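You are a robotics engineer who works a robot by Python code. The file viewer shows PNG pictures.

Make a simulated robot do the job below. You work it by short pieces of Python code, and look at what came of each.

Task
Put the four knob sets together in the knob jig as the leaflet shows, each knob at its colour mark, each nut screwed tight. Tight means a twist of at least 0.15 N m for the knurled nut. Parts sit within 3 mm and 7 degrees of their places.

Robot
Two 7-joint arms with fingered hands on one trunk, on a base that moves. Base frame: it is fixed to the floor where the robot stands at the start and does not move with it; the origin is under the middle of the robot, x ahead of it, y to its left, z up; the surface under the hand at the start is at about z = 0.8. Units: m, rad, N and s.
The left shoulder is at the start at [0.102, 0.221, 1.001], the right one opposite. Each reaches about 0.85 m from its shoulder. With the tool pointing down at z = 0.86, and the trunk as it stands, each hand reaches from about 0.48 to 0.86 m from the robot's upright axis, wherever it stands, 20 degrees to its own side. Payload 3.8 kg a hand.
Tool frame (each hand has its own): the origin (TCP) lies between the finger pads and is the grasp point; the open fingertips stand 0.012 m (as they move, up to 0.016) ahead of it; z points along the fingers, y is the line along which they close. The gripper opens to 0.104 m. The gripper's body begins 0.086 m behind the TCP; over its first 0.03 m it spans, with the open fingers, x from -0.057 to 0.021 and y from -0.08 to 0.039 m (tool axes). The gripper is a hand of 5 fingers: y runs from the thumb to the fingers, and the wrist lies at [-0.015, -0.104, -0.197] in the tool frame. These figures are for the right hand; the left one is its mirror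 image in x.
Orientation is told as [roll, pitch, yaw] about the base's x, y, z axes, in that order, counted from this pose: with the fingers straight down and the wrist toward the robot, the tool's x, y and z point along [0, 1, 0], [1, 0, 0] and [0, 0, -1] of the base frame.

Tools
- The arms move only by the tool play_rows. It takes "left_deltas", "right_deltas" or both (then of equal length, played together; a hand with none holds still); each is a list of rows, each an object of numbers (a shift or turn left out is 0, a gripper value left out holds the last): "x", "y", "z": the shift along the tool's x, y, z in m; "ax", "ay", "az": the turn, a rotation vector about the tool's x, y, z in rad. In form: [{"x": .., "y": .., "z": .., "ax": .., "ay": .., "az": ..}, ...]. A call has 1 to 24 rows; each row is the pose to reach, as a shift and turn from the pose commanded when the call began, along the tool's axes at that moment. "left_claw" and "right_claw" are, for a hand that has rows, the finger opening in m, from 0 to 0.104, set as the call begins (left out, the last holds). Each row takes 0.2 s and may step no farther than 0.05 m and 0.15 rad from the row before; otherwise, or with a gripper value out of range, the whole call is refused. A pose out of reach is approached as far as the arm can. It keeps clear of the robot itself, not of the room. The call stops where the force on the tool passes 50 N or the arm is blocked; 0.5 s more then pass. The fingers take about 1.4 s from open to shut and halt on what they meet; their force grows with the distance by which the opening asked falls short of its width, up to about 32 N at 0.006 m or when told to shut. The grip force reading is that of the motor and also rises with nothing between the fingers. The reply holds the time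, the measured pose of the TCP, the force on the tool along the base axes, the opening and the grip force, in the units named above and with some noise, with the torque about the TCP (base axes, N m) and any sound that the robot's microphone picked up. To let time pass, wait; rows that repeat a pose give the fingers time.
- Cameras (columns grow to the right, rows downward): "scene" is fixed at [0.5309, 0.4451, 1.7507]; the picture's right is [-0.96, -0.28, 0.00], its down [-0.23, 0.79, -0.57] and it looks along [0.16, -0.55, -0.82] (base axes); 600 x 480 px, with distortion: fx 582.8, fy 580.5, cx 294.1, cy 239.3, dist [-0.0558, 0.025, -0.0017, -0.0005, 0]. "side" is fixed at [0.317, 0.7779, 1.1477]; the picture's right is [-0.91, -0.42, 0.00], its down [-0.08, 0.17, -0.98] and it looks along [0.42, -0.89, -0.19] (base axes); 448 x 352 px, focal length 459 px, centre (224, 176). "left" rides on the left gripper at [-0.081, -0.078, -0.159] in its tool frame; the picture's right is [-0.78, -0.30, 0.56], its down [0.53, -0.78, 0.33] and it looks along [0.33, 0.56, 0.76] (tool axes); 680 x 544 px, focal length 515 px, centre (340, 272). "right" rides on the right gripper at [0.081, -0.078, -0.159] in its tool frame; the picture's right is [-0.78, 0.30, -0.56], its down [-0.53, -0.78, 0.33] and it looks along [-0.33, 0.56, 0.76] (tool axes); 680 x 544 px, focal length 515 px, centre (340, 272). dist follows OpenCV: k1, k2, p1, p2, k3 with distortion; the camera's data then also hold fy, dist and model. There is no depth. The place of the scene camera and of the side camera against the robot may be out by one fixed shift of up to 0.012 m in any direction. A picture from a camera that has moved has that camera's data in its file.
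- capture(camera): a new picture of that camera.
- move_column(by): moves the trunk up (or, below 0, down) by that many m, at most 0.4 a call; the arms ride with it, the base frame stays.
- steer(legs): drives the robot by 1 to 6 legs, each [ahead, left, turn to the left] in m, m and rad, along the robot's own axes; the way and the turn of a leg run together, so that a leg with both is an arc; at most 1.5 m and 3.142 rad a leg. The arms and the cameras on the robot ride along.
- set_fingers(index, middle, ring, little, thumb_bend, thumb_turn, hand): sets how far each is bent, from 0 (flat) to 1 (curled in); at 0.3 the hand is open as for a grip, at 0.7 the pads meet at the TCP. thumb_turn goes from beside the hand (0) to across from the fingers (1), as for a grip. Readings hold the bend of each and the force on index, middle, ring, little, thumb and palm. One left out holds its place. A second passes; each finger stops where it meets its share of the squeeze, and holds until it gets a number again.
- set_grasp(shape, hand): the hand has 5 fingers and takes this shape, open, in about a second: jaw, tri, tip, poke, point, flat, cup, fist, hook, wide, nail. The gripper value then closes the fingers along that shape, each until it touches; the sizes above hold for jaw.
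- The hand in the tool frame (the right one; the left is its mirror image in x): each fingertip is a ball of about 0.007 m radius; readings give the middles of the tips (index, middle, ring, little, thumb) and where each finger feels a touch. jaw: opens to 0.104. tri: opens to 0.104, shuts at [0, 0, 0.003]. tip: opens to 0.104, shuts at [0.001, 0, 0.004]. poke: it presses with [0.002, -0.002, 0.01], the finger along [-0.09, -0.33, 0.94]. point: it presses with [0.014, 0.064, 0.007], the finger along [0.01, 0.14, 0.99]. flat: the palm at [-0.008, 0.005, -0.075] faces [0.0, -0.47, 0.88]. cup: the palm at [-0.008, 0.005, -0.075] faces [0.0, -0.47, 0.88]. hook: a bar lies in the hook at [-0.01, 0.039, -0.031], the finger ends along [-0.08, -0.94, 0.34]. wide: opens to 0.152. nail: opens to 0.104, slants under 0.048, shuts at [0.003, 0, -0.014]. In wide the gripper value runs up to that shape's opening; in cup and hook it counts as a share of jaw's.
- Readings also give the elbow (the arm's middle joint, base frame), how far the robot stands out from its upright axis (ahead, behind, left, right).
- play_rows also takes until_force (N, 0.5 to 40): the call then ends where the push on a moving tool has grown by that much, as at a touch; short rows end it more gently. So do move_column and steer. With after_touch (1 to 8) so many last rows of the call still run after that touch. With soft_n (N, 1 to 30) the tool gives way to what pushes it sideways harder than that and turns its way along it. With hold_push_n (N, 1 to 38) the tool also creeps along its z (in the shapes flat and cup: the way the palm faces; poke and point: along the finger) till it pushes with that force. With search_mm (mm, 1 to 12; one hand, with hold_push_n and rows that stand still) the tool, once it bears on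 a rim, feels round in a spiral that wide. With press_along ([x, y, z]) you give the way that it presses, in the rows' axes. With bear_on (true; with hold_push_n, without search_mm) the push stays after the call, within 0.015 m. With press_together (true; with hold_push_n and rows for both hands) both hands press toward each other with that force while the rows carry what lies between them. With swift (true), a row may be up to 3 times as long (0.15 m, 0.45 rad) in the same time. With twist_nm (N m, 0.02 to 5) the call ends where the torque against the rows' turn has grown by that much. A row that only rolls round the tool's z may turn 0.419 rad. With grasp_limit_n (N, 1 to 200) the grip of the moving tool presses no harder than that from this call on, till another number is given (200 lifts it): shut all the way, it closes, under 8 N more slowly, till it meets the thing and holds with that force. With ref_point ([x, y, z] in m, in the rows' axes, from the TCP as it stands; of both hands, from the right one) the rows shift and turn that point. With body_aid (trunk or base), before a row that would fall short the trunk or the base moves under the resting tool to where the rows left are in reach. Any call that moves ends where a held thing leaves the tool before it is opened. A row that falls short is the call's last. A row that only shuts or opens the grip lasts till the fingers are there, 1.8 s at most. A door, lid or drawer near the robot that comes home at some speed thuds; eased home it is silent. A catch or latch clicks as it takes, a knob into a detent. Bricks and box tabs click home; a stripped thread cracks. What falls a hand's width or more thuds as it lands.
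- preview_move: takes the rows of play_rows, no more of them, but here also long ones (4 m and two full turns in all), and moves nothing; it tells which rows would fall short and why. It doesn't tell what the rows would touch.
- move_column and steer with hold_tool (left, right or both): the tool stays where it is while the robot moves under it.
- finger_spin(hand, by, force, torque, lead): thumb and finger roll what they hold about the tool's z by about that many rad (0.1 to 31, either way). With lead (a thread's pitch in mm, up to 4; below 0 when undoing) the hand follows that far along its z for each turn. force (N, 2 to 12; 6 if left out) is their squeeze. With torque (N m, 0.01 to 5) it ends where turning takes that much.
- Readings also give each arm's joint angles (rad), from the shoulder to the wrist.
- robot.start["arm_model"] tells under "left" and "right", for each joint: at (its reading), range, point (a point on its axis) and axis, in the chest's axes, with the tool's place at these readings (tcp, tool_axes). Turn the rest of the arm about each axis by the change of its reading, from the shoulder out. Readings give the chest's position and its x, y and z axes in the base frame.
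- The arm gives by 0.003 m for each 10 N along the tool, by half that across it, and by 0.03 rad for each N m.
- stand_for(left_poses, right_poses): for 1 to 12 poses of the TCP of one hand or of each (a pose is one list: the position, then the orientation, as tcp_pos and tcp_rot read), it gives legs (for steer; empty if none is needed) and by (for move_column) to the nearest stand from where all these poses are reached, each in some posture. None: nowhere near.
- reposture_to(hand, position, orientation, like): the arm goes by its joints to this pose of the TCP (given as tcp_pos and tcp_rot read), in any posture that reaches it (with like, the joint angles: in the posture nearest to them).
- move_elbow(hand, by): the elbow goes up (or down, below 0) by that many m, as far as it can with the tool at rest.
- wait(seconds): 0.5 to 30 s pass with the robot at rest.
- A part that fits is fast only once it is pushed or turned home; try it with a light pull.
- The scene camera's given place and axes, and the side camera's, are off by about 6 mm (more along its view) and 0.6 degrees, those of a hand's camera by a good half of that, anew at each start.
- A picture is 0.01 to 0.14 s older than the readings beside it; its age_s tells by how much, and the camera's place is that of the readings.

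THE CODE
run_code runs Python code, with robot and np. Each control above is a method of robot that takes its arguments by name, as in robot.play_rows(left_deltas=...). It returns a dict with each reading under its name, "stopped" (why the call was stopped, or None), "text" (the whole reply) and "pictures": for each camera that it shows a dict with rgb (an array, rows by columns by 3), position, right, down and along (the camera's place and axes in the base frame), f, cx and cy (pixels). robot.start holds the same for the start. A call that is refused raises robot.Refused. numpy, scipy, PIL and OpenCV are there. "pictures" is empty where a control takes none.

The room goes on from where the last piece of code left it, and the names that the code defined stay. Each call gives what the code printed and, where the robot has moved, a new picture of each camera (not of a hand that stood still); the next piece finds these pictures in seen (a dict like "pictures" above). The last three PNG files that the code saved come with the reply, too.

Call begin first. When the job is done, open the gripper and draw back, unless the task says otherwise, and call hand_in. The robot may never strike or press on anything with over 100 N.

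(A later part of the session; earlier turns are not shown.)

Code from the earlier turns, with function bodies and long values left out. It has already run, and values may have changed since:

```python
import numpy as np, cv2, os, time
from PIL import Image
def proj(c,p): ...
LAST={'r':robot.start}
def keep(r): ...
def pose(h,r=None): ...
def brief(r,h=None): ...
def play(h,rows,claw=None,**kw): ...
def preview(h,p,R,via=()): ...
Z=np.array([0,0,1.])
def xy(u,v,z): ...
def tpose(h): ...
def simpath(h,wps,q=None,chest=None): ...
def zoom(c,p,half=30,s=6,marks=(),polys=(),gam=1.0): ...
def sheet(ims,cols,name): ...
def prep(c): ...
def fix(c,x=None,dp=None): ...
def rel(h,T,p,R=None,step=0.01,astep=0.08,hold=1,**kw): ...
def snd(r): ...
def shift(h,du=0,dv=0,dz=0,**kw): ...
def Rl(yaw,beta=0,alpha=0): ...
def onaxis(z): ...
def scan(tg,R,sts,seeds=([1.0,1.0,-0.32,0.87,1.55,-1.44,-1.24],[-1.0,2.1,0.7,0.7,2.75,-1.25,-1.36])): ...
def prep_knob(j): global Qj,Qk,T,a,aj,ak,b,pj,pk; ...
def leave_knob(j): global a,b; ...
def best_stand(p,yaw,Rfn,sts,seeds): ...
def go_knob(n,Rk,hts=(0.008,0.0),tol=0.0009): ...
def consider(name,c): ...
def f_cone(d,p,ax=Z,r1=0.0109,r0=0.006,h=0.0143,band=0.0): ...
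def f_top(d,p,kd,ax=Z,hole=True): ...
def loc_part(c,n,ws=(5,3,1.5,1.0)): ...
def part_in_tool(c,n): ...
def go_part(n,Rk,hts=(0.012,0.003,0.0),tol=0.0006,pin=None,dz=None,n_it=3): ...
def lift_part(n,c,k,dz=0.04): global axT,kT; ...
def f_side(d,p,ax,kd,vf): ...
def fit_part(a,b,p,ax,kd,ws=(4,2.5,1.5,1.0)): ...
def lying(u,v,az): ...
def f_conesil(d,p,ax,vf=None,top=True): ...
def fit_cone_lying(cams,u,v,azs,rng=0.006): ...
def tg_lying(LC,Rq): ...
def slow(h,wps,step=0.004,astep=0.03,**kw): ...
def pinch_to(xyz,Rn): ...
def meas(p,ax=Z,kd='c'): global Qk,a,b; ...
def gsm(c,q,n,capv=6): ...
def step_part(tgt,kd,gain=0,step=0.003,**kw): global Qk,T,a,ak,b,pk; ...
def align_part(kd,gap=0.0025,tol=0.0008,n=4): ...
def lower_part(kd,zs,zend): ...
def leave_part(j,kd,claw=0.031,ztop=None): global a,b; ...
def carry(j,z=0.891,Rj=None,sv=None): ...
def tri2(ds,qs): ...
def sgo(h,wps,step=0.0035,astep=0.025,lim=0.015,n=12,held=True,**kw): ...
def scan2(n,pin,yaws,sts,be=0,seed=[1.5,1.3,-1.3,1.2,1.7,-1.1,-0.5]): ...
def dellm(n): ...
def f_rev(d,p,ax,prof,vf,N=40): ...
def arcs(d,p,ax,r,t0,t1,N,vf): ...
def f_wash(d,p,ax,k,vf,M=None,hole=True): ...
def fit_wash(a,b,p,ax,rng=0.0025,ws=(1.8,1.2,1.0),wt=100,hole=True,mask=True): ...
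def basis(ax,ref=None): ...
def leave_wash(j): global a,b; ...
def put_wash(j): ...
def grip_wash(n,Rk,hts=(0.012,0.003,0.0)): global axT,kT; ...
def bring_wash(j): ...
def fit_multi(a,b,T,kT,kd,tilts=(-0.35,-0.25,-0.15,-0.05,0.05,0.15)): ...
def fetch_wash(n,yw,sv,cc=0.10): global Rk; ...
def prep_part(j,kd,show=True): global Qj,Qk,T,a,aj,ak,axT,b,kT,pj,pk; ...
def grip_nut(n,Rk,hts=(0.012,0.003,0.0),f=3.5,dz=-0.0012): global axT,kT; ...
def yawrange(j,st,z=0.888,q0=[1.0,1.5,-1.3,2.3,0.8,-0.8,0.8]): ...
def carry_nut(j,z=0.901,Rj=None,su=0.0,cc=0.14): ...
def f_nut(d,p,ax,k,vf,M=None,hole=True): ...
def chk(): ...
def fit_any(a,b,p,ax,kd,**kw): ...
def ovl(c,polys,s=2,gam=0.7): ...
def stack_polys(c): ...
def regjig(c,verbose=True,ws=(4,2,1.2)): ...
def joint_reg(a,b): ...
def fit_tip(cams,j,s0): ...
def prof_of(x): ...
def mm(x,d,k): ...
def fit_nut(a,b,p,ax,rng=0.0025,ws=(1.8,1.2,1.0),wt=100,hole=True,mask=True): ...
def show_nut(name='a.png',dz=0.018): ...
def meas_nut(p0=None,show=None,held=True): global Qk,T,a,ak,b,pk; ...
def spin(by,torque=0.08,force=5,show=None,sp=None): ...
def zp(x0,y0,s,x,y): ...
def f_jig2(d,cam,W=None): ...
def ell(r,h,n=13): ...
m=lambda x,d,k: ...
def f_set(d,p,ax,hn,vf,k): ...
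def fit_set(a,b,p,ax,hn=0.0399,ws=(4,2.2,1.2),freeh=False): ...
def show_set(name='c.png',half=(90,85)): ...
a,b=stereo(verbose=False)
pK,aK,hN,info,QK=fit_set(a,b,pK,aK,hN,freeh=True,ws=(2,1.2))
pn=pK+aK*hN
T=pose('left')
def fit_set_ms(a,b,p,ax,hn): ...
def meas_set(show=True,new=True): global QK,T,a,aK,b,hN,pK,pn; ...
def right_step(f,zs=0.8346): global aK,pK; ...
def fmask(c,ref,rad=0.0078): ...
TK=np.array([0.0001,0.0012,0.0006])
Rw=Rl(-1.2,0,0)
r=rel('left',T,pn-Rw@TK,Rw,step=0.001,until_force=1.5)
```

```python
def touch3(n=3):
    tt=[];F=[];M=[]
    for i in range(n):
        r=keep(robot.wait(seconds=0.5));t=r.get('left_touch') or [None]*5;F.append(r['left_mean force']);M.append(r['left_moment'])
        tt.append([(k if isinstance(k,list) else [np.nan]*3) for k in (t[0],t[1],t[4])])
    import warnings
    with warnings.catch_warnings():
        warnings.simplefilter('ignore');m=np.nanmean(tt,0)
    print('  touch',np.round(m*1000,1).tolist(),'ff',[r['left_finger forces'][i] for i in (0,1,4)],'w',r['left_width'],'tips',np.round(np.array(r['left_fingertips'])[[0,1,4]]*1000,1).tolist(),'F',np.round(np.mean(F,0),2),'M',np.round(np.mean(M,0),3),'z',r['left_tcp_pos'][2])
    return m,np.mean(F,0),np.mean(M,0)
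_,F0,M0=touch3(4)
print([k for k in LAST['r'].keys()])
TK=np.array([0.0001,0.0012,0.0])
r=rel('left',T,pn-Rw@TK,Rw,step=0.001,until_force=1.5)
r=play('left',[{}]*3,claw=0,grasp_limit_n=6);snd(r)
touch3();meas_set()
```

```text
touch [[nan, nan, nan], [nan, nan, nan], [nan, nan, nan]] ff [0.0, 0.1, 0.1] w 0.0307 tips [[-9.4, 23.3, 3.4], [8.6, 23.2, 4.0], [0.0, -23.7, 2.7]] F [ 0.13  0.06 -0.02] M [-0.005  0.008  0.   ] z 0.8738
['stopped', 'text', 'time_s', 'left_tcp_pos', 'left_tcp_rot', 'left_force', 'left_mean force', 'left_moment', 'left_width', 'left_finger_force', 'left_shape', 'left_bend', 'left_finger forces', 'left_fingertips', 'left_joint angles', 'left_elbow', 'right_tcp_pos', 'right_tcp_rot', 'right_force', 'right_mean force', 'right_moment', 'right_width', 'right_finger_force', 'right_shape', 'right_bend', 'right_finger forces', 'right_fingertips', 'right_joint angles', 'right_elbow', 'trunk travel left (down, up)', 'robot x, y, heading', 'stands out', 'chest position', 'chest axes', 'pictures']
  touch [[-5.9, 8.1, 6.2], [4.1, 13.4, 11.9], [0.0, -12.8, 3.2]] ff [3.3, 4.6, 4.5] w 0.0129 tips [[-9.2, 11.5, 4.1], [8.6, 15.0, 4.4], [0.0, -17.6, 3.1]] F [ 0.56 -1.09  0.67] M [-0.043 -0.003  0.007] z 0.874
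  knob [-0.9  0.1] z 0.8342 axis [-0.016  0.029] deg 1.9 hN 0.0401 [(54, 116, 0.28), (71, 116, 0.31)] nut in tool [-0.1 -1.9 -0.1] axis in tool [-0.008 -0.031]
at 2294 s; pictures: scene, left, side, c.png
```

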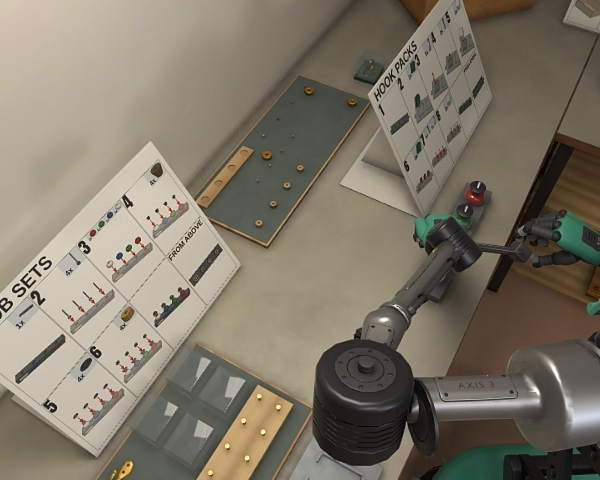

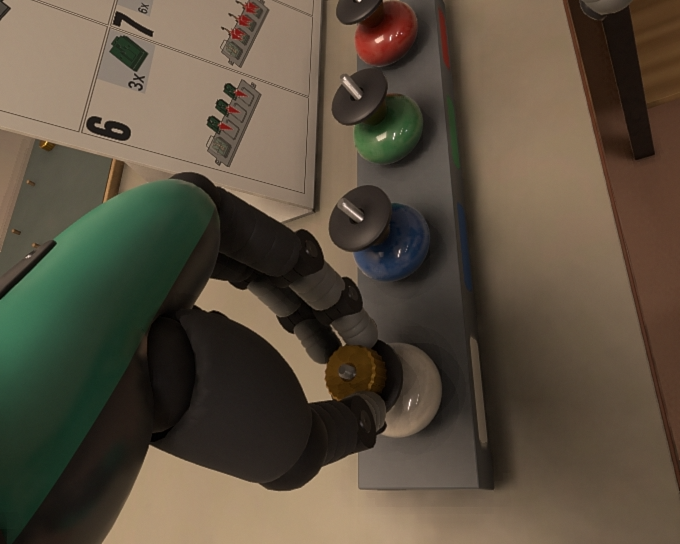

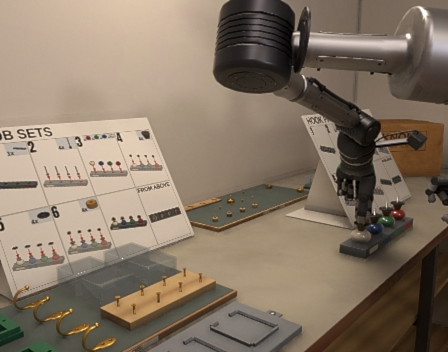

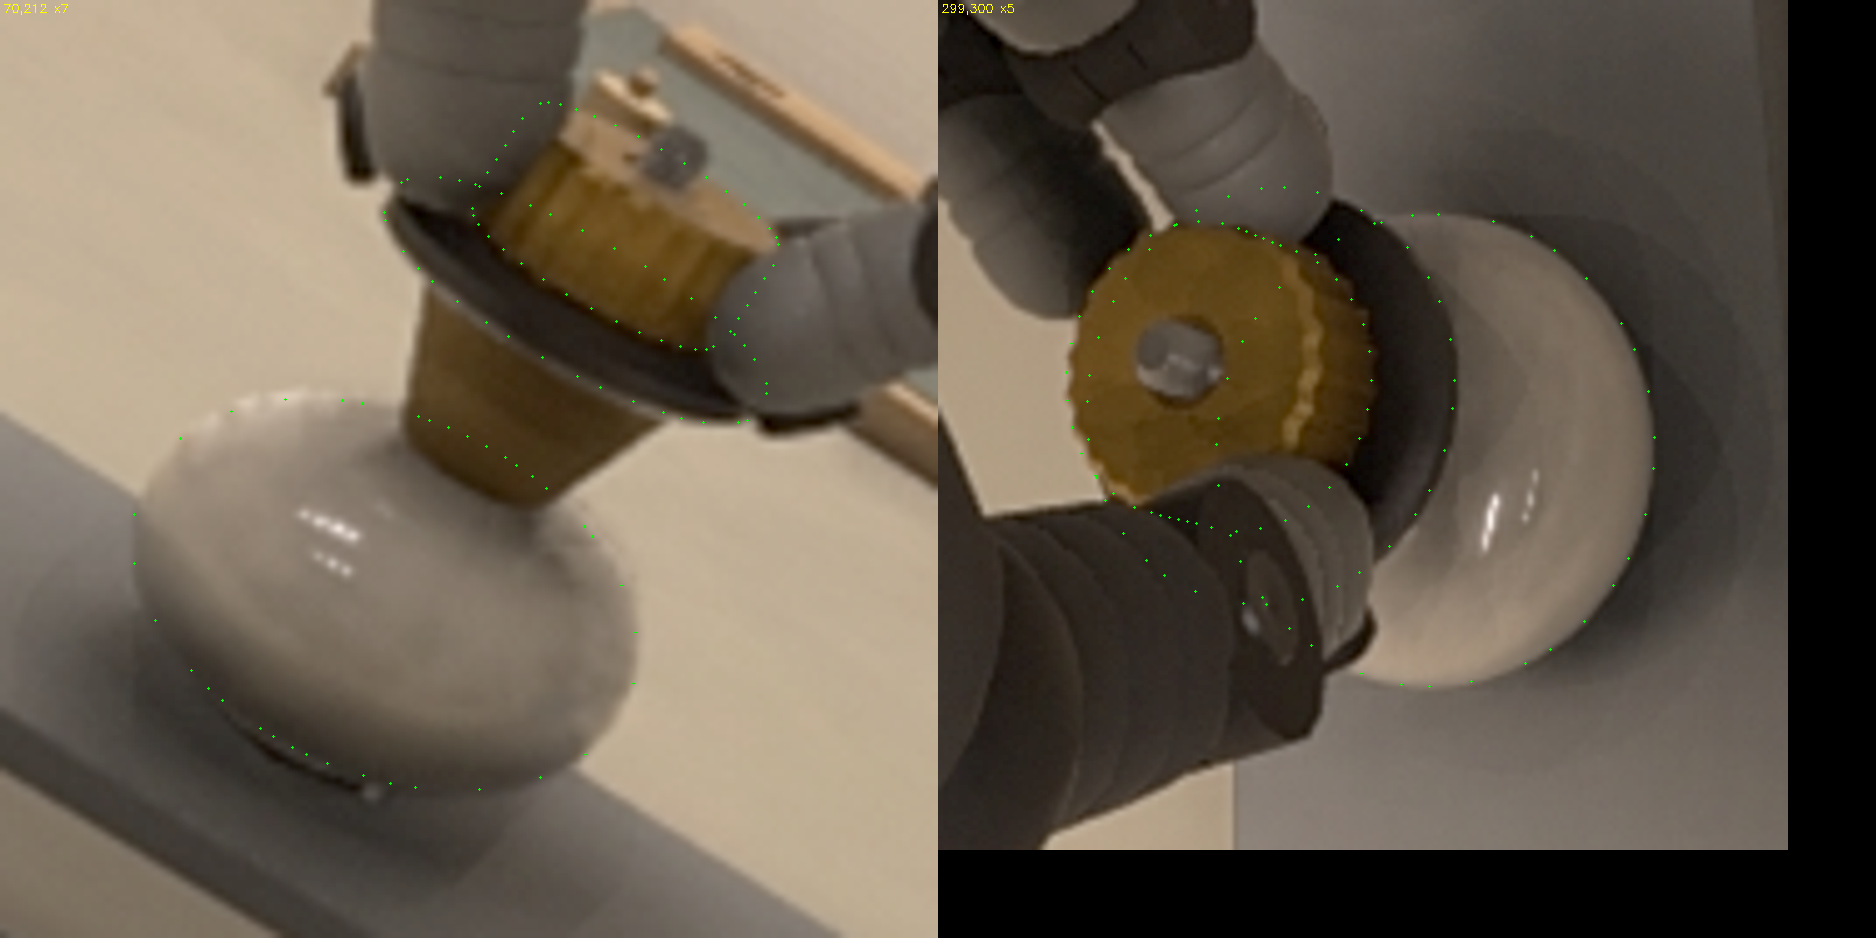

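```python
r=play('left',[{}]*4,claw=0.030);snd(r)
meas_set(False)
TK=np.array([0.0001,0.0005,0.0011]);AL=-0.06
Rw=Rl(-1.2,0,AL)
r=rel('left',T,pn-Rw@TK,Rw,step=0.001,astep=0.02,until_force=1.5);meas_set(False)
if np.linalg.norm(T[1].T@(pn-T[0])-TK)>0.0005:
    r=rel('left',T,pn-Rw@TK,Rw,step=0.001,astep=0.02,until_force=1.5);meas_set(False)
r=play('left',[{}]*3,claw=0,grasp_limit_n=6);snd(r)
touch3();meas_set()
```

```text
knob [-0.3 -0.6] z 0.8335 axis [-0.011  0.01 ] deg 0.9 hN 0.0407 [(74, 116, 0.22), (104, 116, 0.39)] nut in tool [ 0.4 -0.1 -0.3] axis in tool [-0.011 -0.012]
  knob [-0.2 -0.7] z 0.8335 axis [-0.012  0.008] deg 0.8 hN 0.0407 [(81, 116, 0.25), (105, 116, 0.49)] nut in tool [0.  0.7 1.1] axis in tool [-0.006  0.043]
  touch [[-7.2, 9.0, 4.3], [3.9, 10.4, 11.2], [-1.6, -11.0, 5.2]] ff [2.1, 3.1, 4.7] w 0.0111 tips [[-8.8, 10.6, 3.6], [9.6, 12.6, 4.7], [0.2, -12.3, 2.4]] F [0.28 0.32 1.9 ] M [ 0.01  -0.013 -0.03 ] z 0.8752
  knob [-0.4 -1. ] z 0.8335 axis [-0.014 -0.009] deg 1.0 hN 0.0406 [(56, 116, 0.27), (67, 116, 0.57)] nut in tool [-0.5  1.7  1.8] axis in tool [-0.013  0.059]
at 2301 s; pictures: scene, left, side, c.png
```

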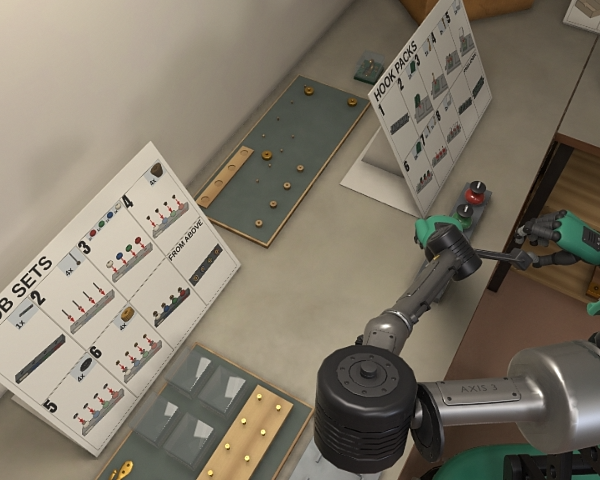

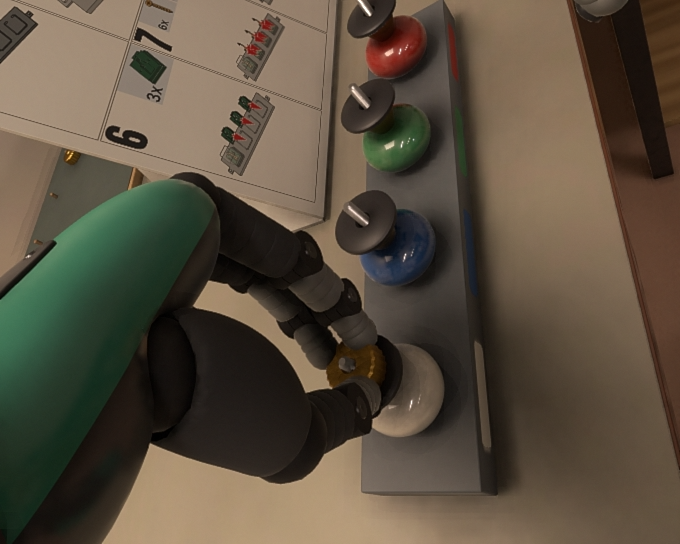

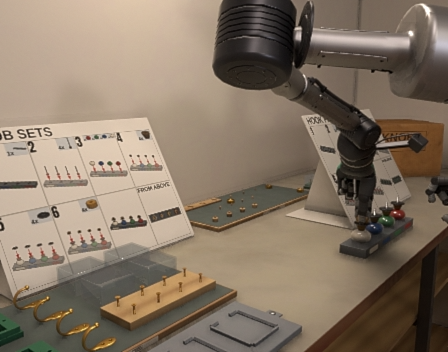

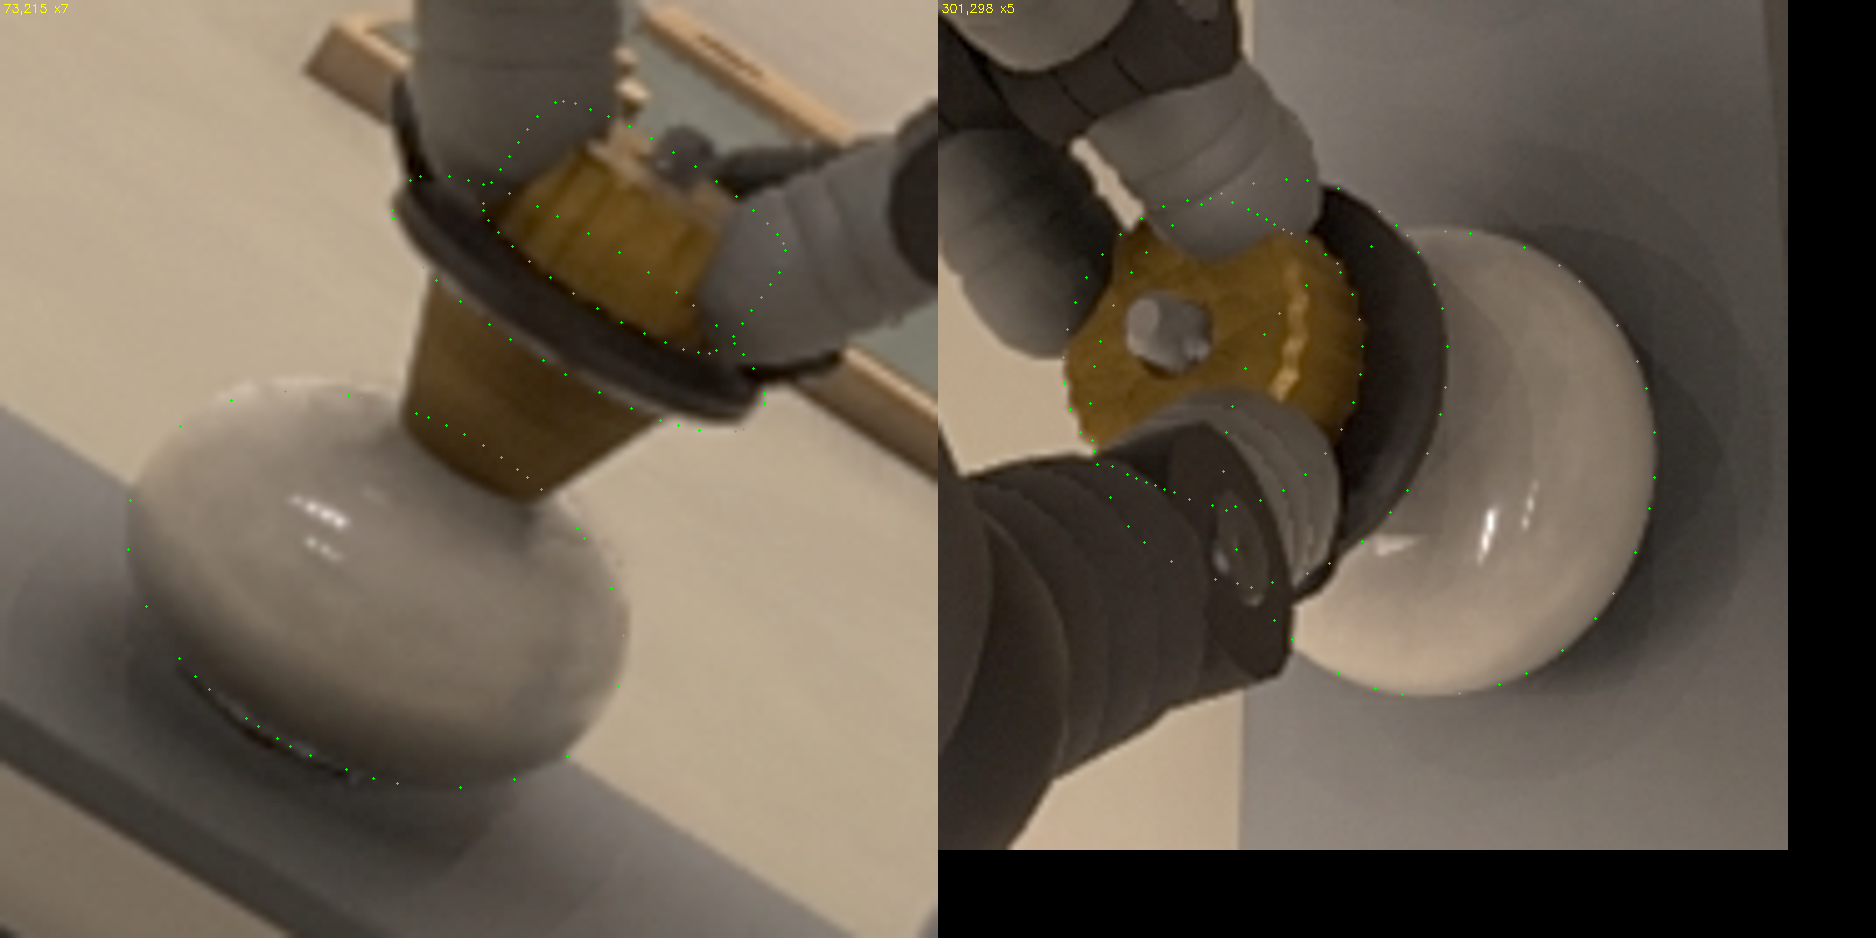

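```python
r=play('left',[{}]*6,hold_push_n=6,press_along=(T[1].T@-Z).tolist());brief(r,'left');print(r['text'].split('\n')[-3:])
touch3(2)
r=play('left',[{}]*6,claw=0,grasp_limit_n=12,hold_push_n=6,press_along=(T[1].T@-Z).tolist());brief(r,'left');snd(r)
touch3();meas_set()
```

```text
left t 2302.9 p [0.448, -0.1639, 0.8749] rot [0.005, -0.055, -1.448] F [0.0, 0.5, 5.6] M [0.03, 0.04, 0.02] w 0.0112 gf 6.8 stop None
['stands out: [0.448, 0.342, 0.58, 0.405]', 'chest position: [0.0315, 0.1098, 1.1669]', 'chest axes: [[0.2936, -0.9478, -0.1247], [0.9552, 0.2958, 0.0002], [0.0367, -0.1192, 0.9922]]']
  touch [[-6.8, 9.0, 4.0], [4.0, 9.8, 10.6], [-1.9, -13.0, 8.2]] ff [2.2, 3.2, 7.0] w 0.0112 tips [[-8.8, 10.6, 3.6], [9.3, 12.7, 4.1], [0.2, -12.3, 2.4]] F [-0.26  0.89  5.68] M [ 0.05  -0.005 -0.025] z 0.8748
left t 2305.3 p [0.4461, -0.1622, 0.8743] rot [0.006, -0.055, -1.449] F [1.5, 2.3, 5.2] M [0.1, -0.01, -0.02] w 0.0118 gf 11.7 stop None
  touch [[-7.9, 8.8, 2.7], [6.6, 10.2, 10.9], [-1.9, -12.6, 8.3]] ff [4.4, 8.2, 12.3] w 0.0118 tips [[-9.1, 9.7, 2.8], [9.3, 12.7, 4.1], [0.2, -12.3, 2.4]] F [-0.07  1.27  5.34] M [0.097 0.023 0.017] z 0.8742
  knob [-0.5 -0.9] z 0.8342 axis [-0.017  0.007] deg 1.1 hN 0.0402 [(51, 116, 0.23), (63, 116, 0.39)] nut in tool [-0.3  1.5  0.8] axis in tool [-0.009  0.041]
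at 2307 s; pictures: scene, side, c.png
```

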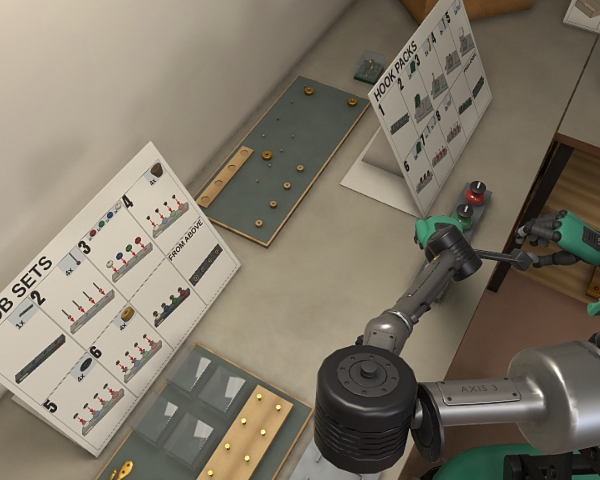

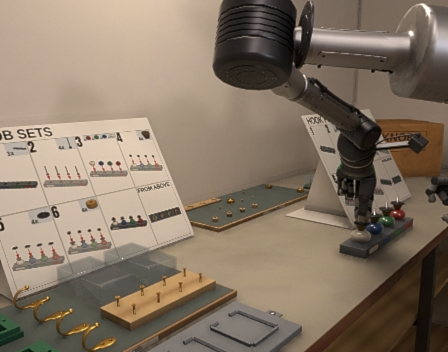

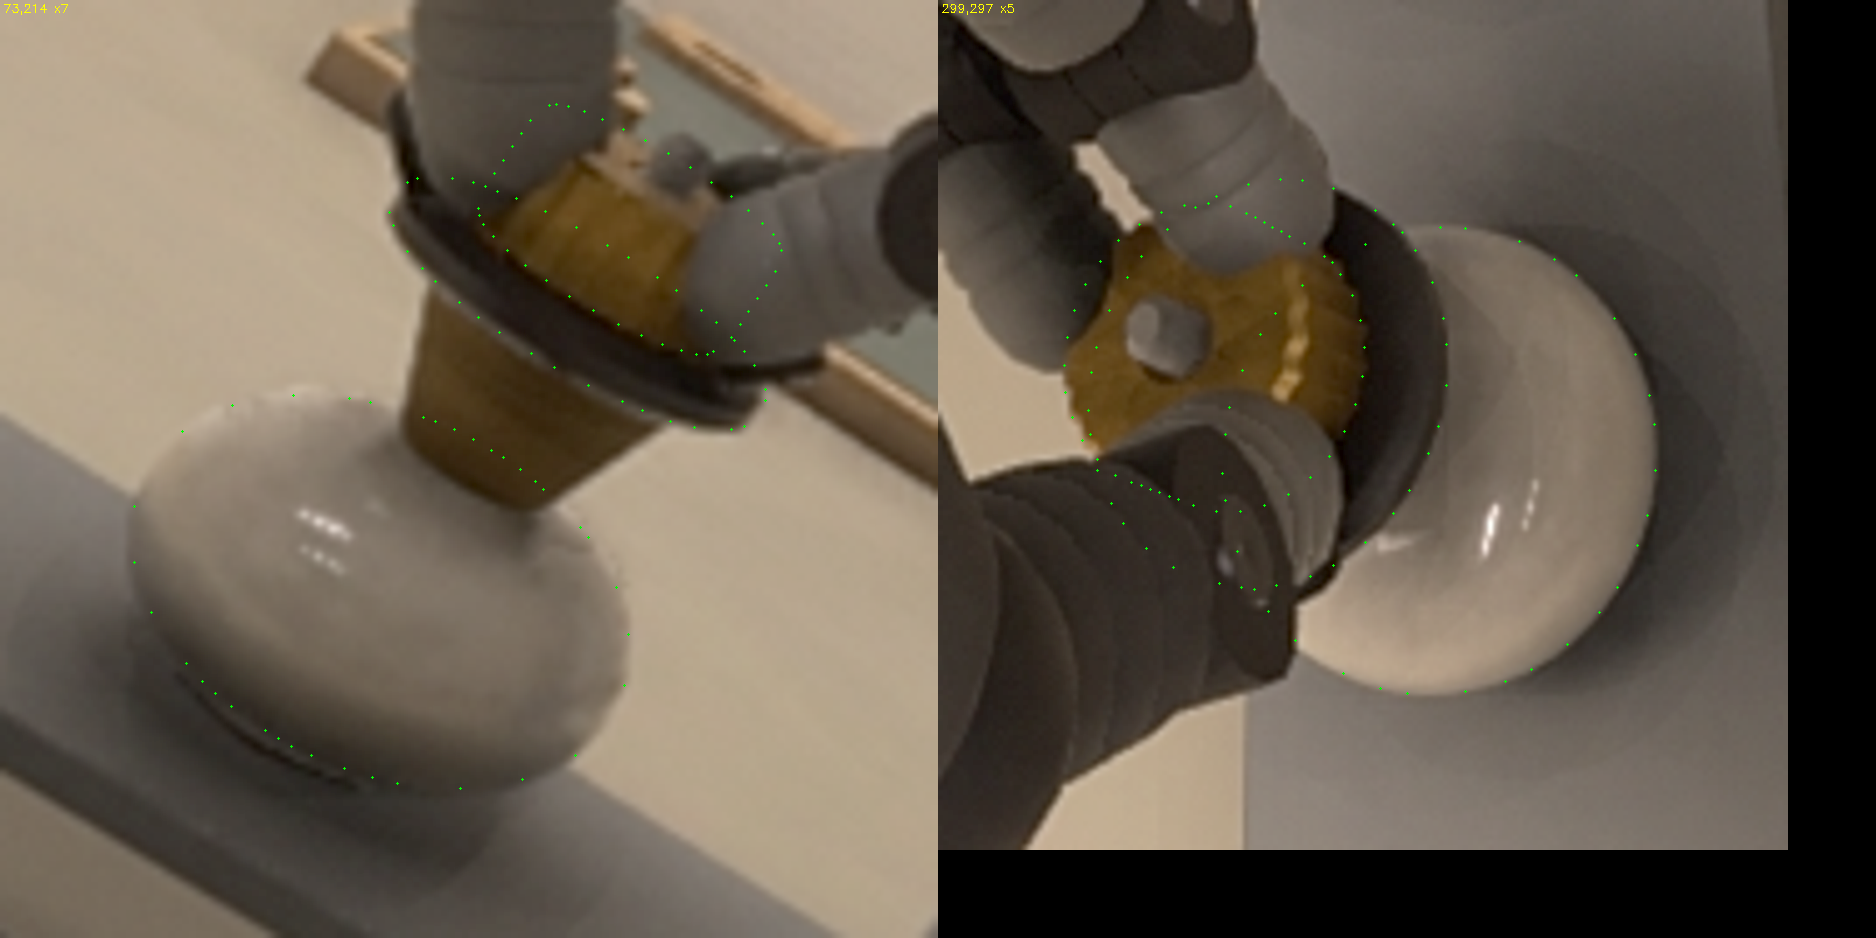

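```python
dn=lambda:(pose('left')[1].T@-Z).tolist()
r=play('left',[{}]*8,hold_push_n=1.5,press_along=dn());brief(r,'left')
touch3(2)
def wturn(ang,tw,step=0.02,c=None,push=None,hold=0):
    """clockwise turn about the vertical through the tool point c"""
    p0,Ra=pose('left');c=TK if c is None else c;n=int(np.ceil(abs(ang)/step));assert n+hold<=24
    w=Ra.T@-Z;rows=[dict(zip(('ax','ay','az'),map(float,w*ang*(k+1)/n))) for k in range(n)];rows+=[rows[-1]]*hold
    kw=dict(ref_point=[float(x) for x in c])
    if tw: kw['twist_nm']=tw
    if push: kw.update(hold_push_n=push,press_along=w.tolist())
    y0=tpose('left')[1];r=play('left',rows,**kw);snd(r)
    print('  turned',round(y0-tpose('left')[1],3),'yaw',round(tpose('left')[1],3),'F',r['left_force'],'M',r['left_moment'],'w',r['left_width'],r['stopped']);return r
cn=np.array([-0.0003,0.0015,0.0010])
r=wturn(0.2,0.1,c=cn)
touch3();meas_set()
```

```text
left t 2309.1 p [0.4462, -0.162, 0.8744] rot [0.006, -0.055, -1.449] F [-0.6, 0.9, 1.4] M [0.05, 0.02, -0.02] w 0.0117 gf 12.4 stop None
  touch [[-7.7, 9.3, 3.1], [5.9, 9.6, 11.2], [-1.8, -11.5, 6.0]] ff [4.5, 8.6, 9.7] w 0.0117 tips [[-9.1, 9.7, 2.8], [9.3, 12.7, 4.1], [0.2, -12.3, 2.4]] F [0.26 0.62 1.3 ] M [ 0.045 -0.02  -0.025] z 0.8744
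  turned 0.194 yaw -1.397 F [0.2, 1.4, 1.2] M [0.12, -0.06, 0.04] w 0.0116 None
  touch [[-7.9, 8.8, 3.1], [6.0, 8.6, 10.8], [-1.9, -11.0, 6.2]] ff [4.9, 8.8, 11.8] w 0.0116 tips [[-9.1, 9.7, 2.8], [9.3, 12.7, 4.1], [-1.0, -11.1, 2.5]] F [0.11 1.56 1.07] M [ 0.08  -0.017  0.047] z 0.8752
  knob [-0.1 -0.8] z 0.8335 axis [-0.009  0.004] deg 0.6 hN 0.0408 [(53, 116, 0.24), (71, 116, 0.34)] nut in tool [-0.4  1.9  1.2] axis in tool [-0.009  0.051]
at 2314 s; pictures: scene, left, side, c.png
```

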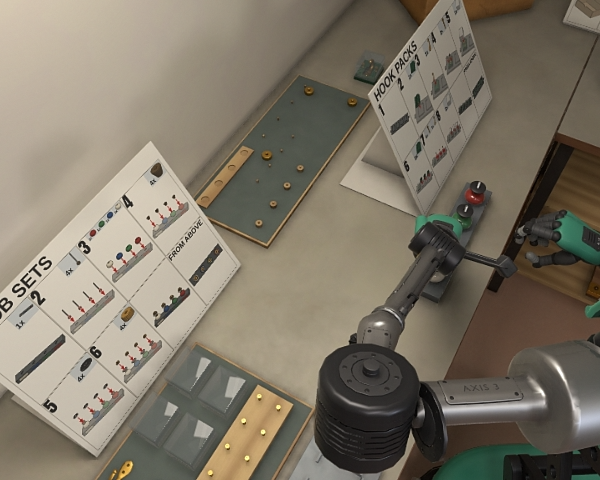

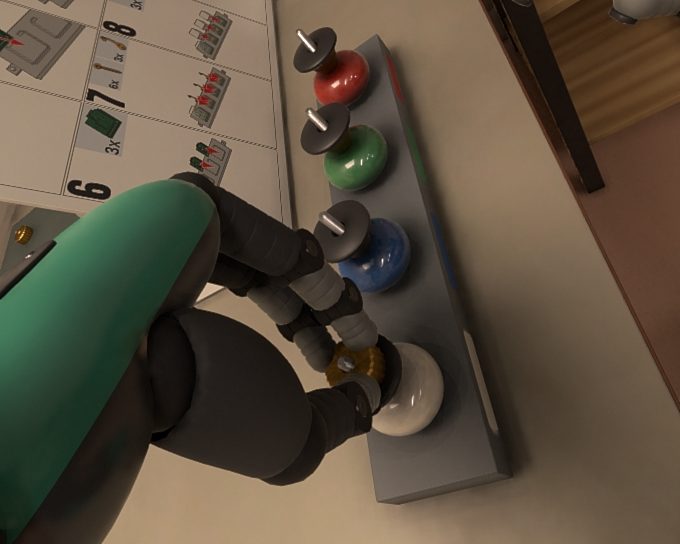

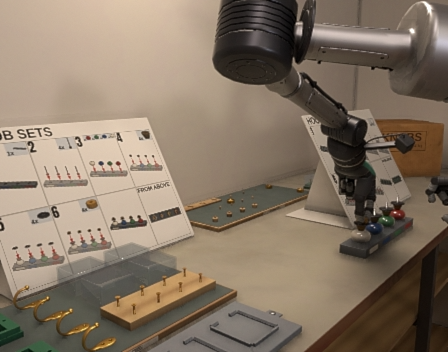

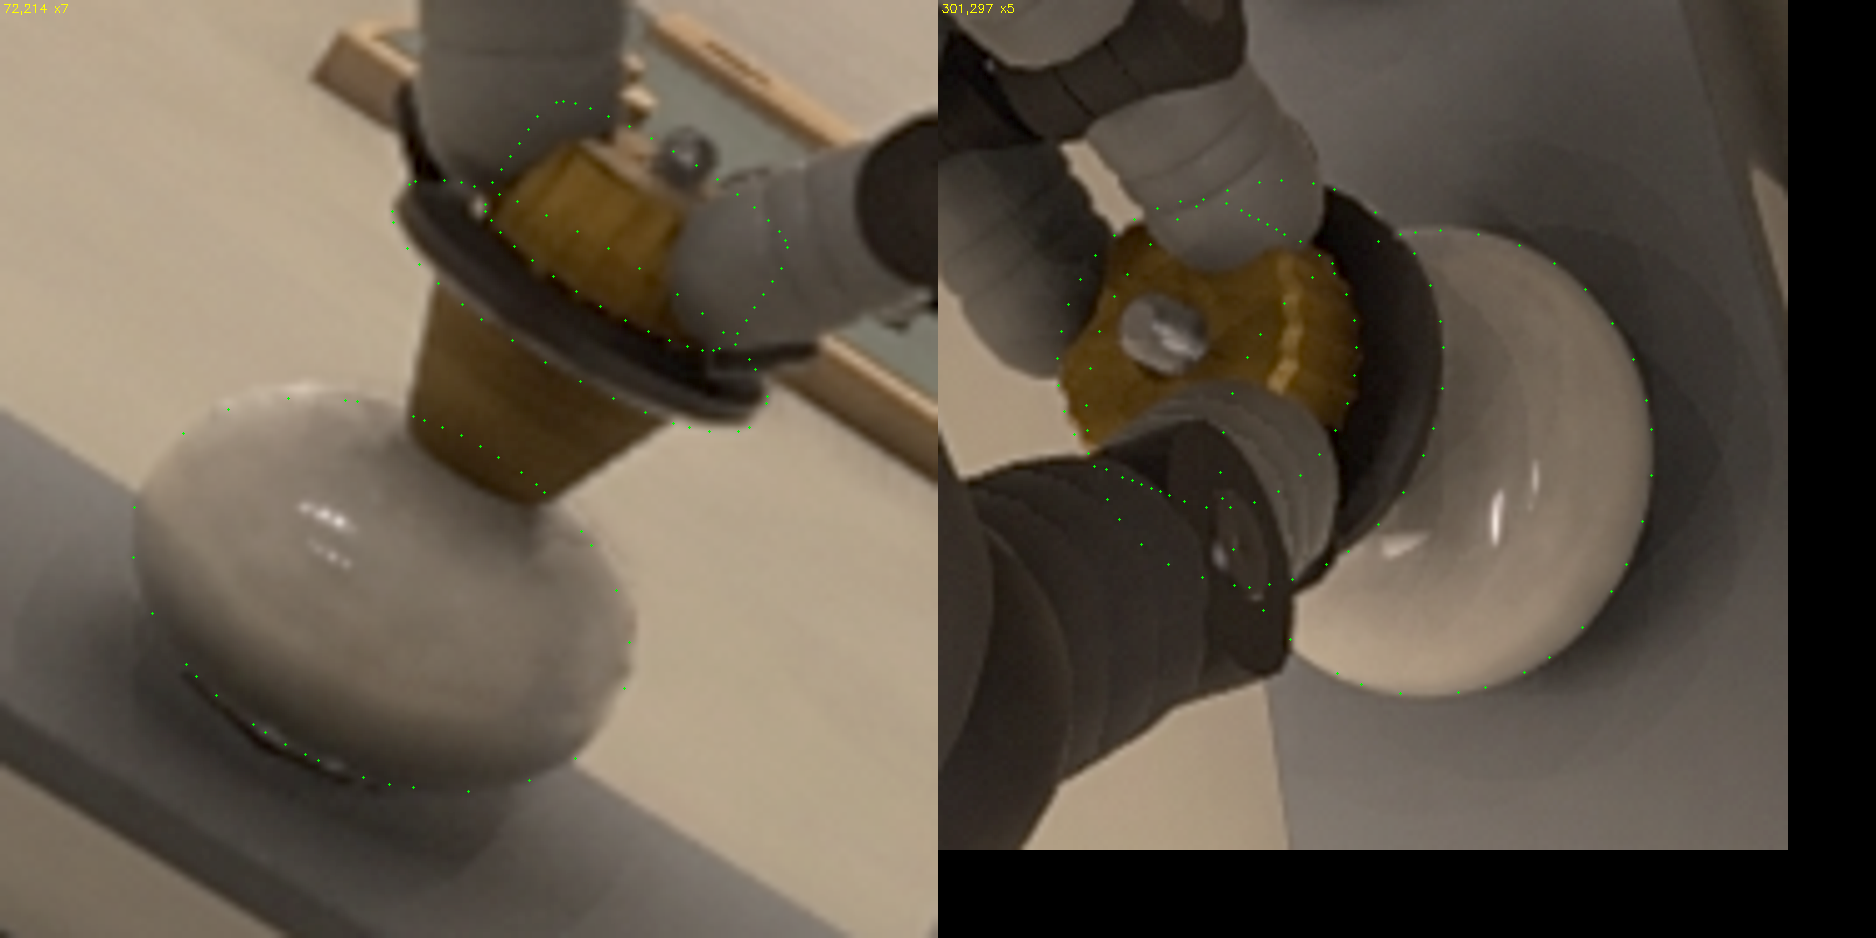

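```python
def ease(F,g=0.0003,mx=0.0008):
    d=np.r_[F[:2],0]*g
    if np.linalg.norm(F[:2])>0.8:
        d*=min(1,mx/np.linalg.norm(d));T0=pose('left');rel('left',T0,T0[0]+d,step=0.0005,hold=0)
def crop_nut(c): return zoom(c,np.array([356.,372.]),half=36,s=8,gam=0.6)
IM=[crop_nut(a)];IB=[zoom(b,pn-Z*0.005,half=36,s=8,gam=0.6)]
F=np.array([0.11,1.56,1.07])
for i in range(2):
    ease(F)
    r=wturn(0.12,0.07,c=cn)
    _,F,M=touch3();meas_set(False);IM.append(crop_nut(a));IB.append(zoom(b,pn-Z*0.005,half=36,s=8,gam=0.6))
    if M[2]>0.15 or np.hypot(*aK[:2])>0.06:break
sheet(IM+IB,len(IM),'c.png')
```

```text
turned 0.118 yaw -1.515 F [0.0, -0.2, 0.1] M [0.04, 0.01, 0.09] w 0.0109 None
  touch [[-7.9, 10.1, 2.6], [5.7, 9.0, 11.7], [-1.9, -10.2, 4.4]] ff [5.2, 9.2, 10.1] w 0.0109 tips [[-8.9, 10.8, 2.5], [9.2, 11.2, 4.1], [-1.6, -11.7, 2.7]] F [0.28 0.25 1.08] M [ 0.01  -0.013  0.043] z 0.875
  knob [-0.1 -0.6] z 0.8335 axis [-0.009  0.015] deg 1.0 hN 0.0409 [(49, 116, 0.2), (71, 116, 0.44)] nut in tool [-0.8  2.1  1.2] axis in tool [-0.005  0.04 ]
  turned 0.122 yaw -1.639 F [1.9, 2.2, 4.6] M [0.12, -0.06, 0.12] w 0.0105 None
  touch [[-8.4, 10.1, 3.0], [7.0, 8.4, 11.9], [-2.7, -9.7, 5.3]] ff [5.0, 10.3, 14.8] w 0.0114 tips [[-9.2, 10.8, 4.2], [9.8, 11.0, 3.9], [-3.0, -11.2, 1.2]] F [1.79 1.53 3.63] M [ 0.073 -0.04   0.077] z 0.8752
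  knob [-0.8 -0.7] z 0.8342 axis [-0.025  0.002] deg 1.5 hN 0.0403 [(50, 116, 0.19), (68, 116, 0.44)] nut in tool [-1.4  2.   1. ] axis in tool [-0.02   0.056]
at 2323 s; pictures: scene, left, side, c.png
```

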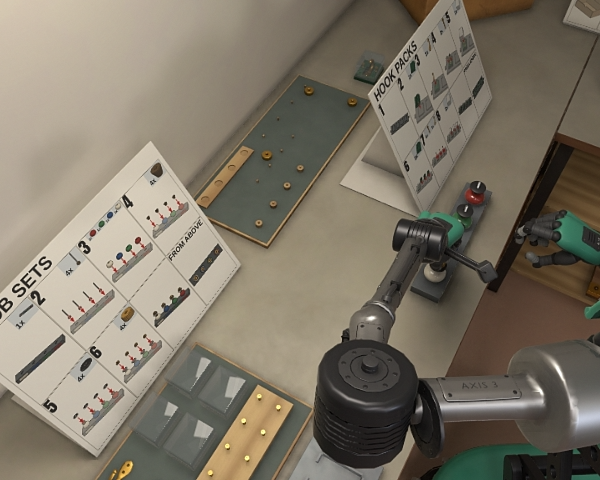

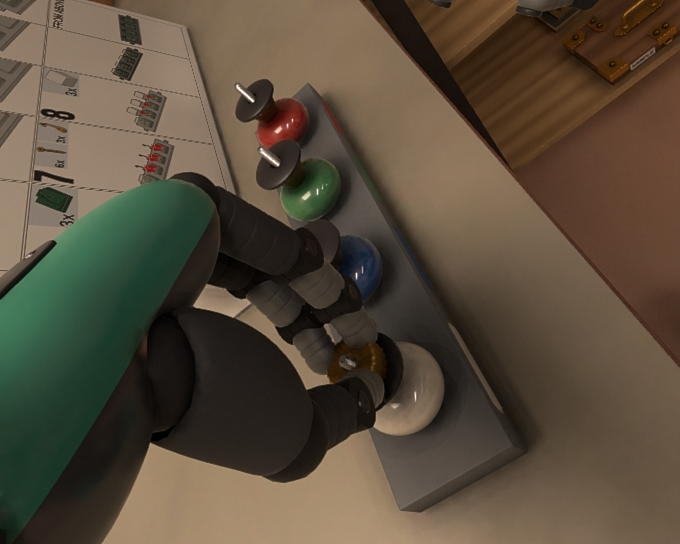

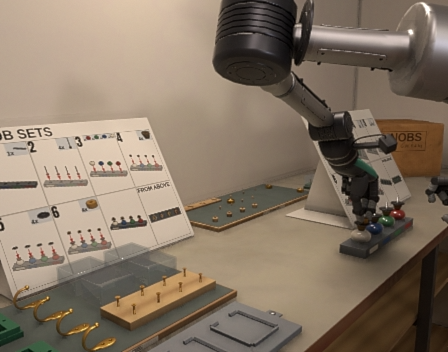

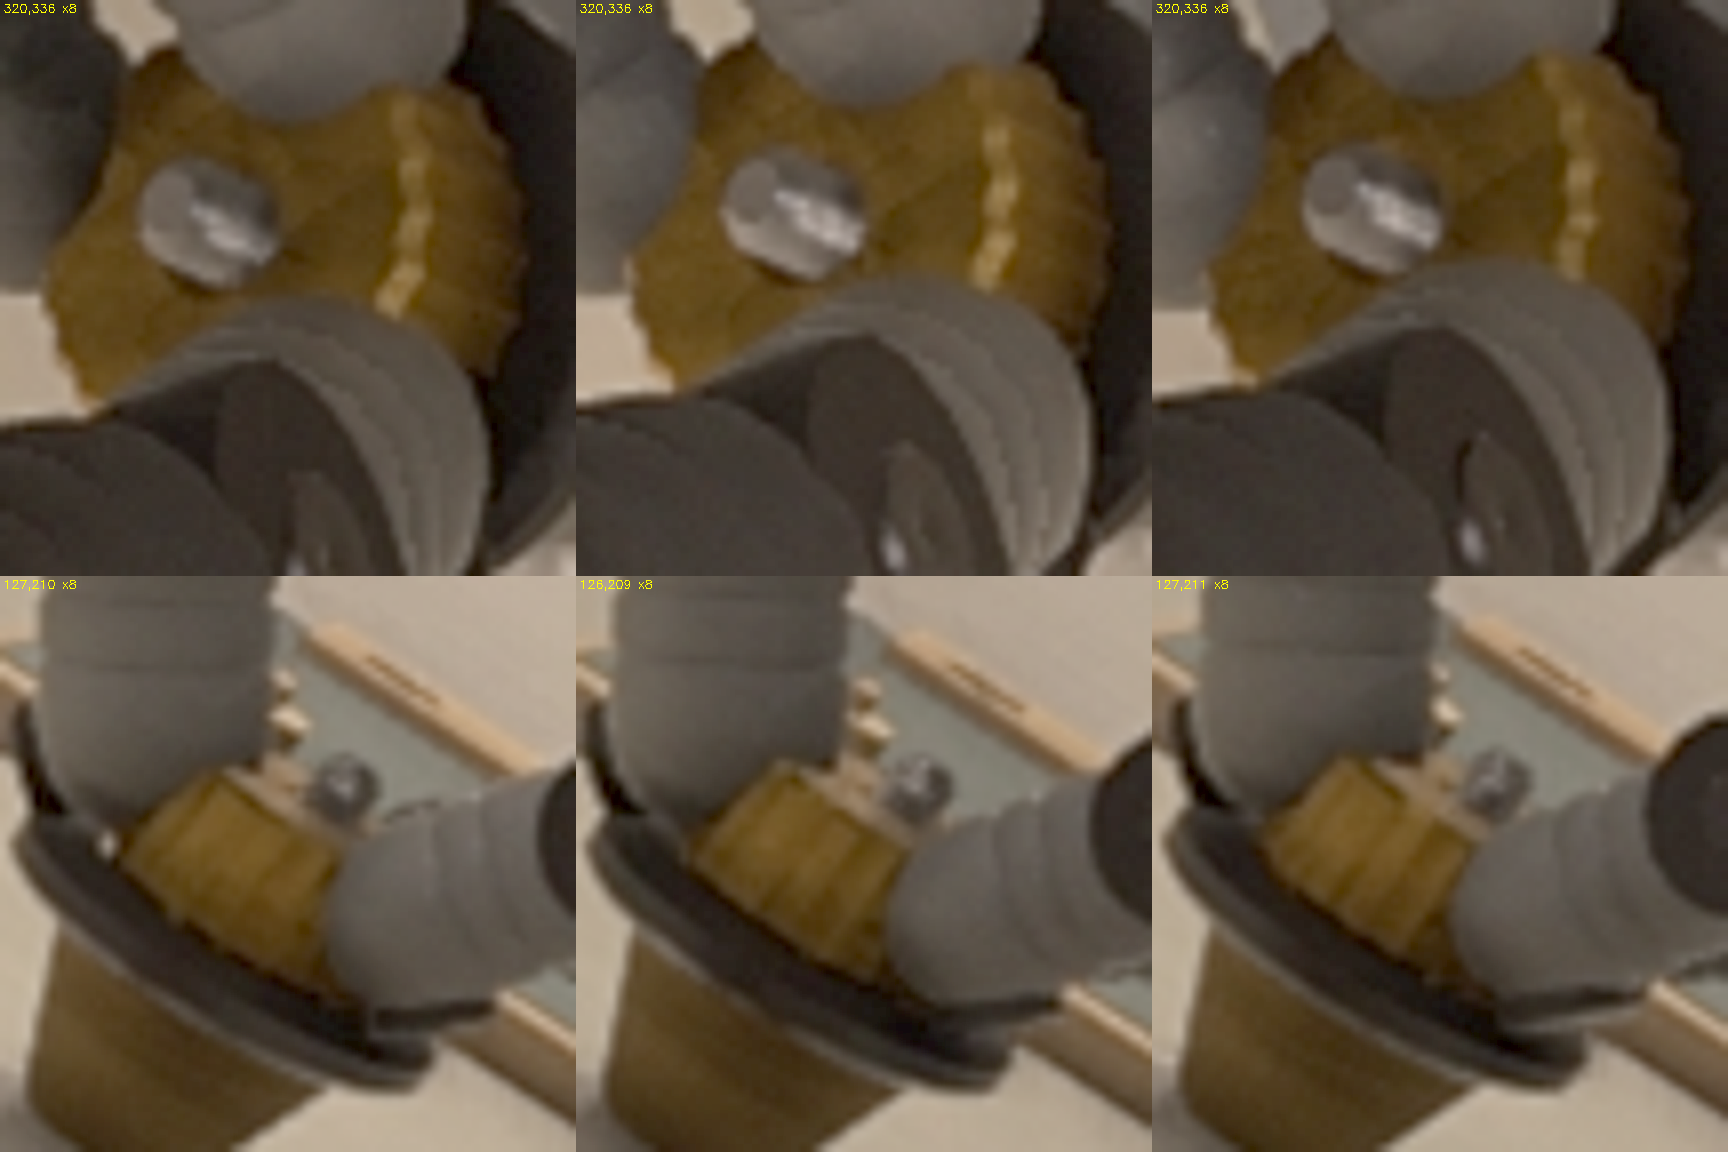

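```python
print(LAST['r']['left_bend'],LAST['r']['right_bend'])
IM=[crop_nut(a)];IB=[zoom(b,pn-Z*0.005,half=36,s=8,gam=0.6)]
for i in range(2):
    ease(F)
    r=wturn(0.12,0.1,c=np.array([-0.0014,0.002,0.001]),step=0.04)
    _,F,M=touch3();print(LAST['r']['left_bend']);meas_set(False);IM.append(crop_nut(a));IB.append(zoom(b,pn-Z*0.005,half=36,s=8,gam=0.6))
    if M[2]>0.18 or np.hypot(*aK[:2])>0.06:break
sheet(IM+IB,len(IM),'c.png')
```

```text
[0.67, 0.67, 1.0, 1.0, 0.65, 1.0] [0.7, 0.93, 0.95, 0.96, 0.5, 1.0]
  turned 0.116 yaw -1.756 F [1.0, 0.4, 1.3] M [0.02, -0.02, 0.17] w 0.0109 None
  touch [[-8.0, 10.3, 3.9], [5.7, 8.3, 12.0], [-1.9, -9.4, 3.7]] ff [5.5, 10.6, 13.8] w 0.0108 tips [[-8.7, 12.1, 4.0], [9.8, 11.0, 3.9], [-2.1, -9.9, 1.8]] F [ 0.31 -0.34  0.74] M [-0.023 -0.043  0.103] z 0.8754
[0.67, 0.67, 1.0, 1.0, 0.66, 1.0]
  knob [-0.1 -0.9] z 0.8335 axis [-0.014  0.002] deg 0.8 hN 0.0406 [(48, 116, 0.19), (67, 116, 0.42)] nut in tool [-1.3  2.7  1.4] axis in tool [-0.013  0.056]
  turned 0.122 yaw -1.877 F [1.5, 1.3, 4.0] M [0.08, -0.02, 0.16] w 0.0109 None
  touch [[-7.9, 10.2, 4.3], [6.4, 9.1, 11.9], [-2.2, -9.7, 5.2]] ff [5.6, 12.0, 17.8] w 0.0109 tips [[-8.7, 12.1, 4.0], [9.8, 11.0, 3.9], [-2.1, -9.9, 1.8]] F [1.91 1.17 3.24] M [ 0.07  -0.043  0.14 ] z 0.8753
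[0.67, 0.67, 1.0, 1.0, 0.66, 1.0]
  knob [-0.3 -0.9] z 0.8342 axis [-0.012  0.011] deg 0.9 hN 0.0403 [(52, 116, 0.26), (66, 116, 0.43)] nut in tool [-1.4  2.   0.9] axis in tool [-0.009  0.047]
at 2330 s; pictures: scene, left, side, c.png
```

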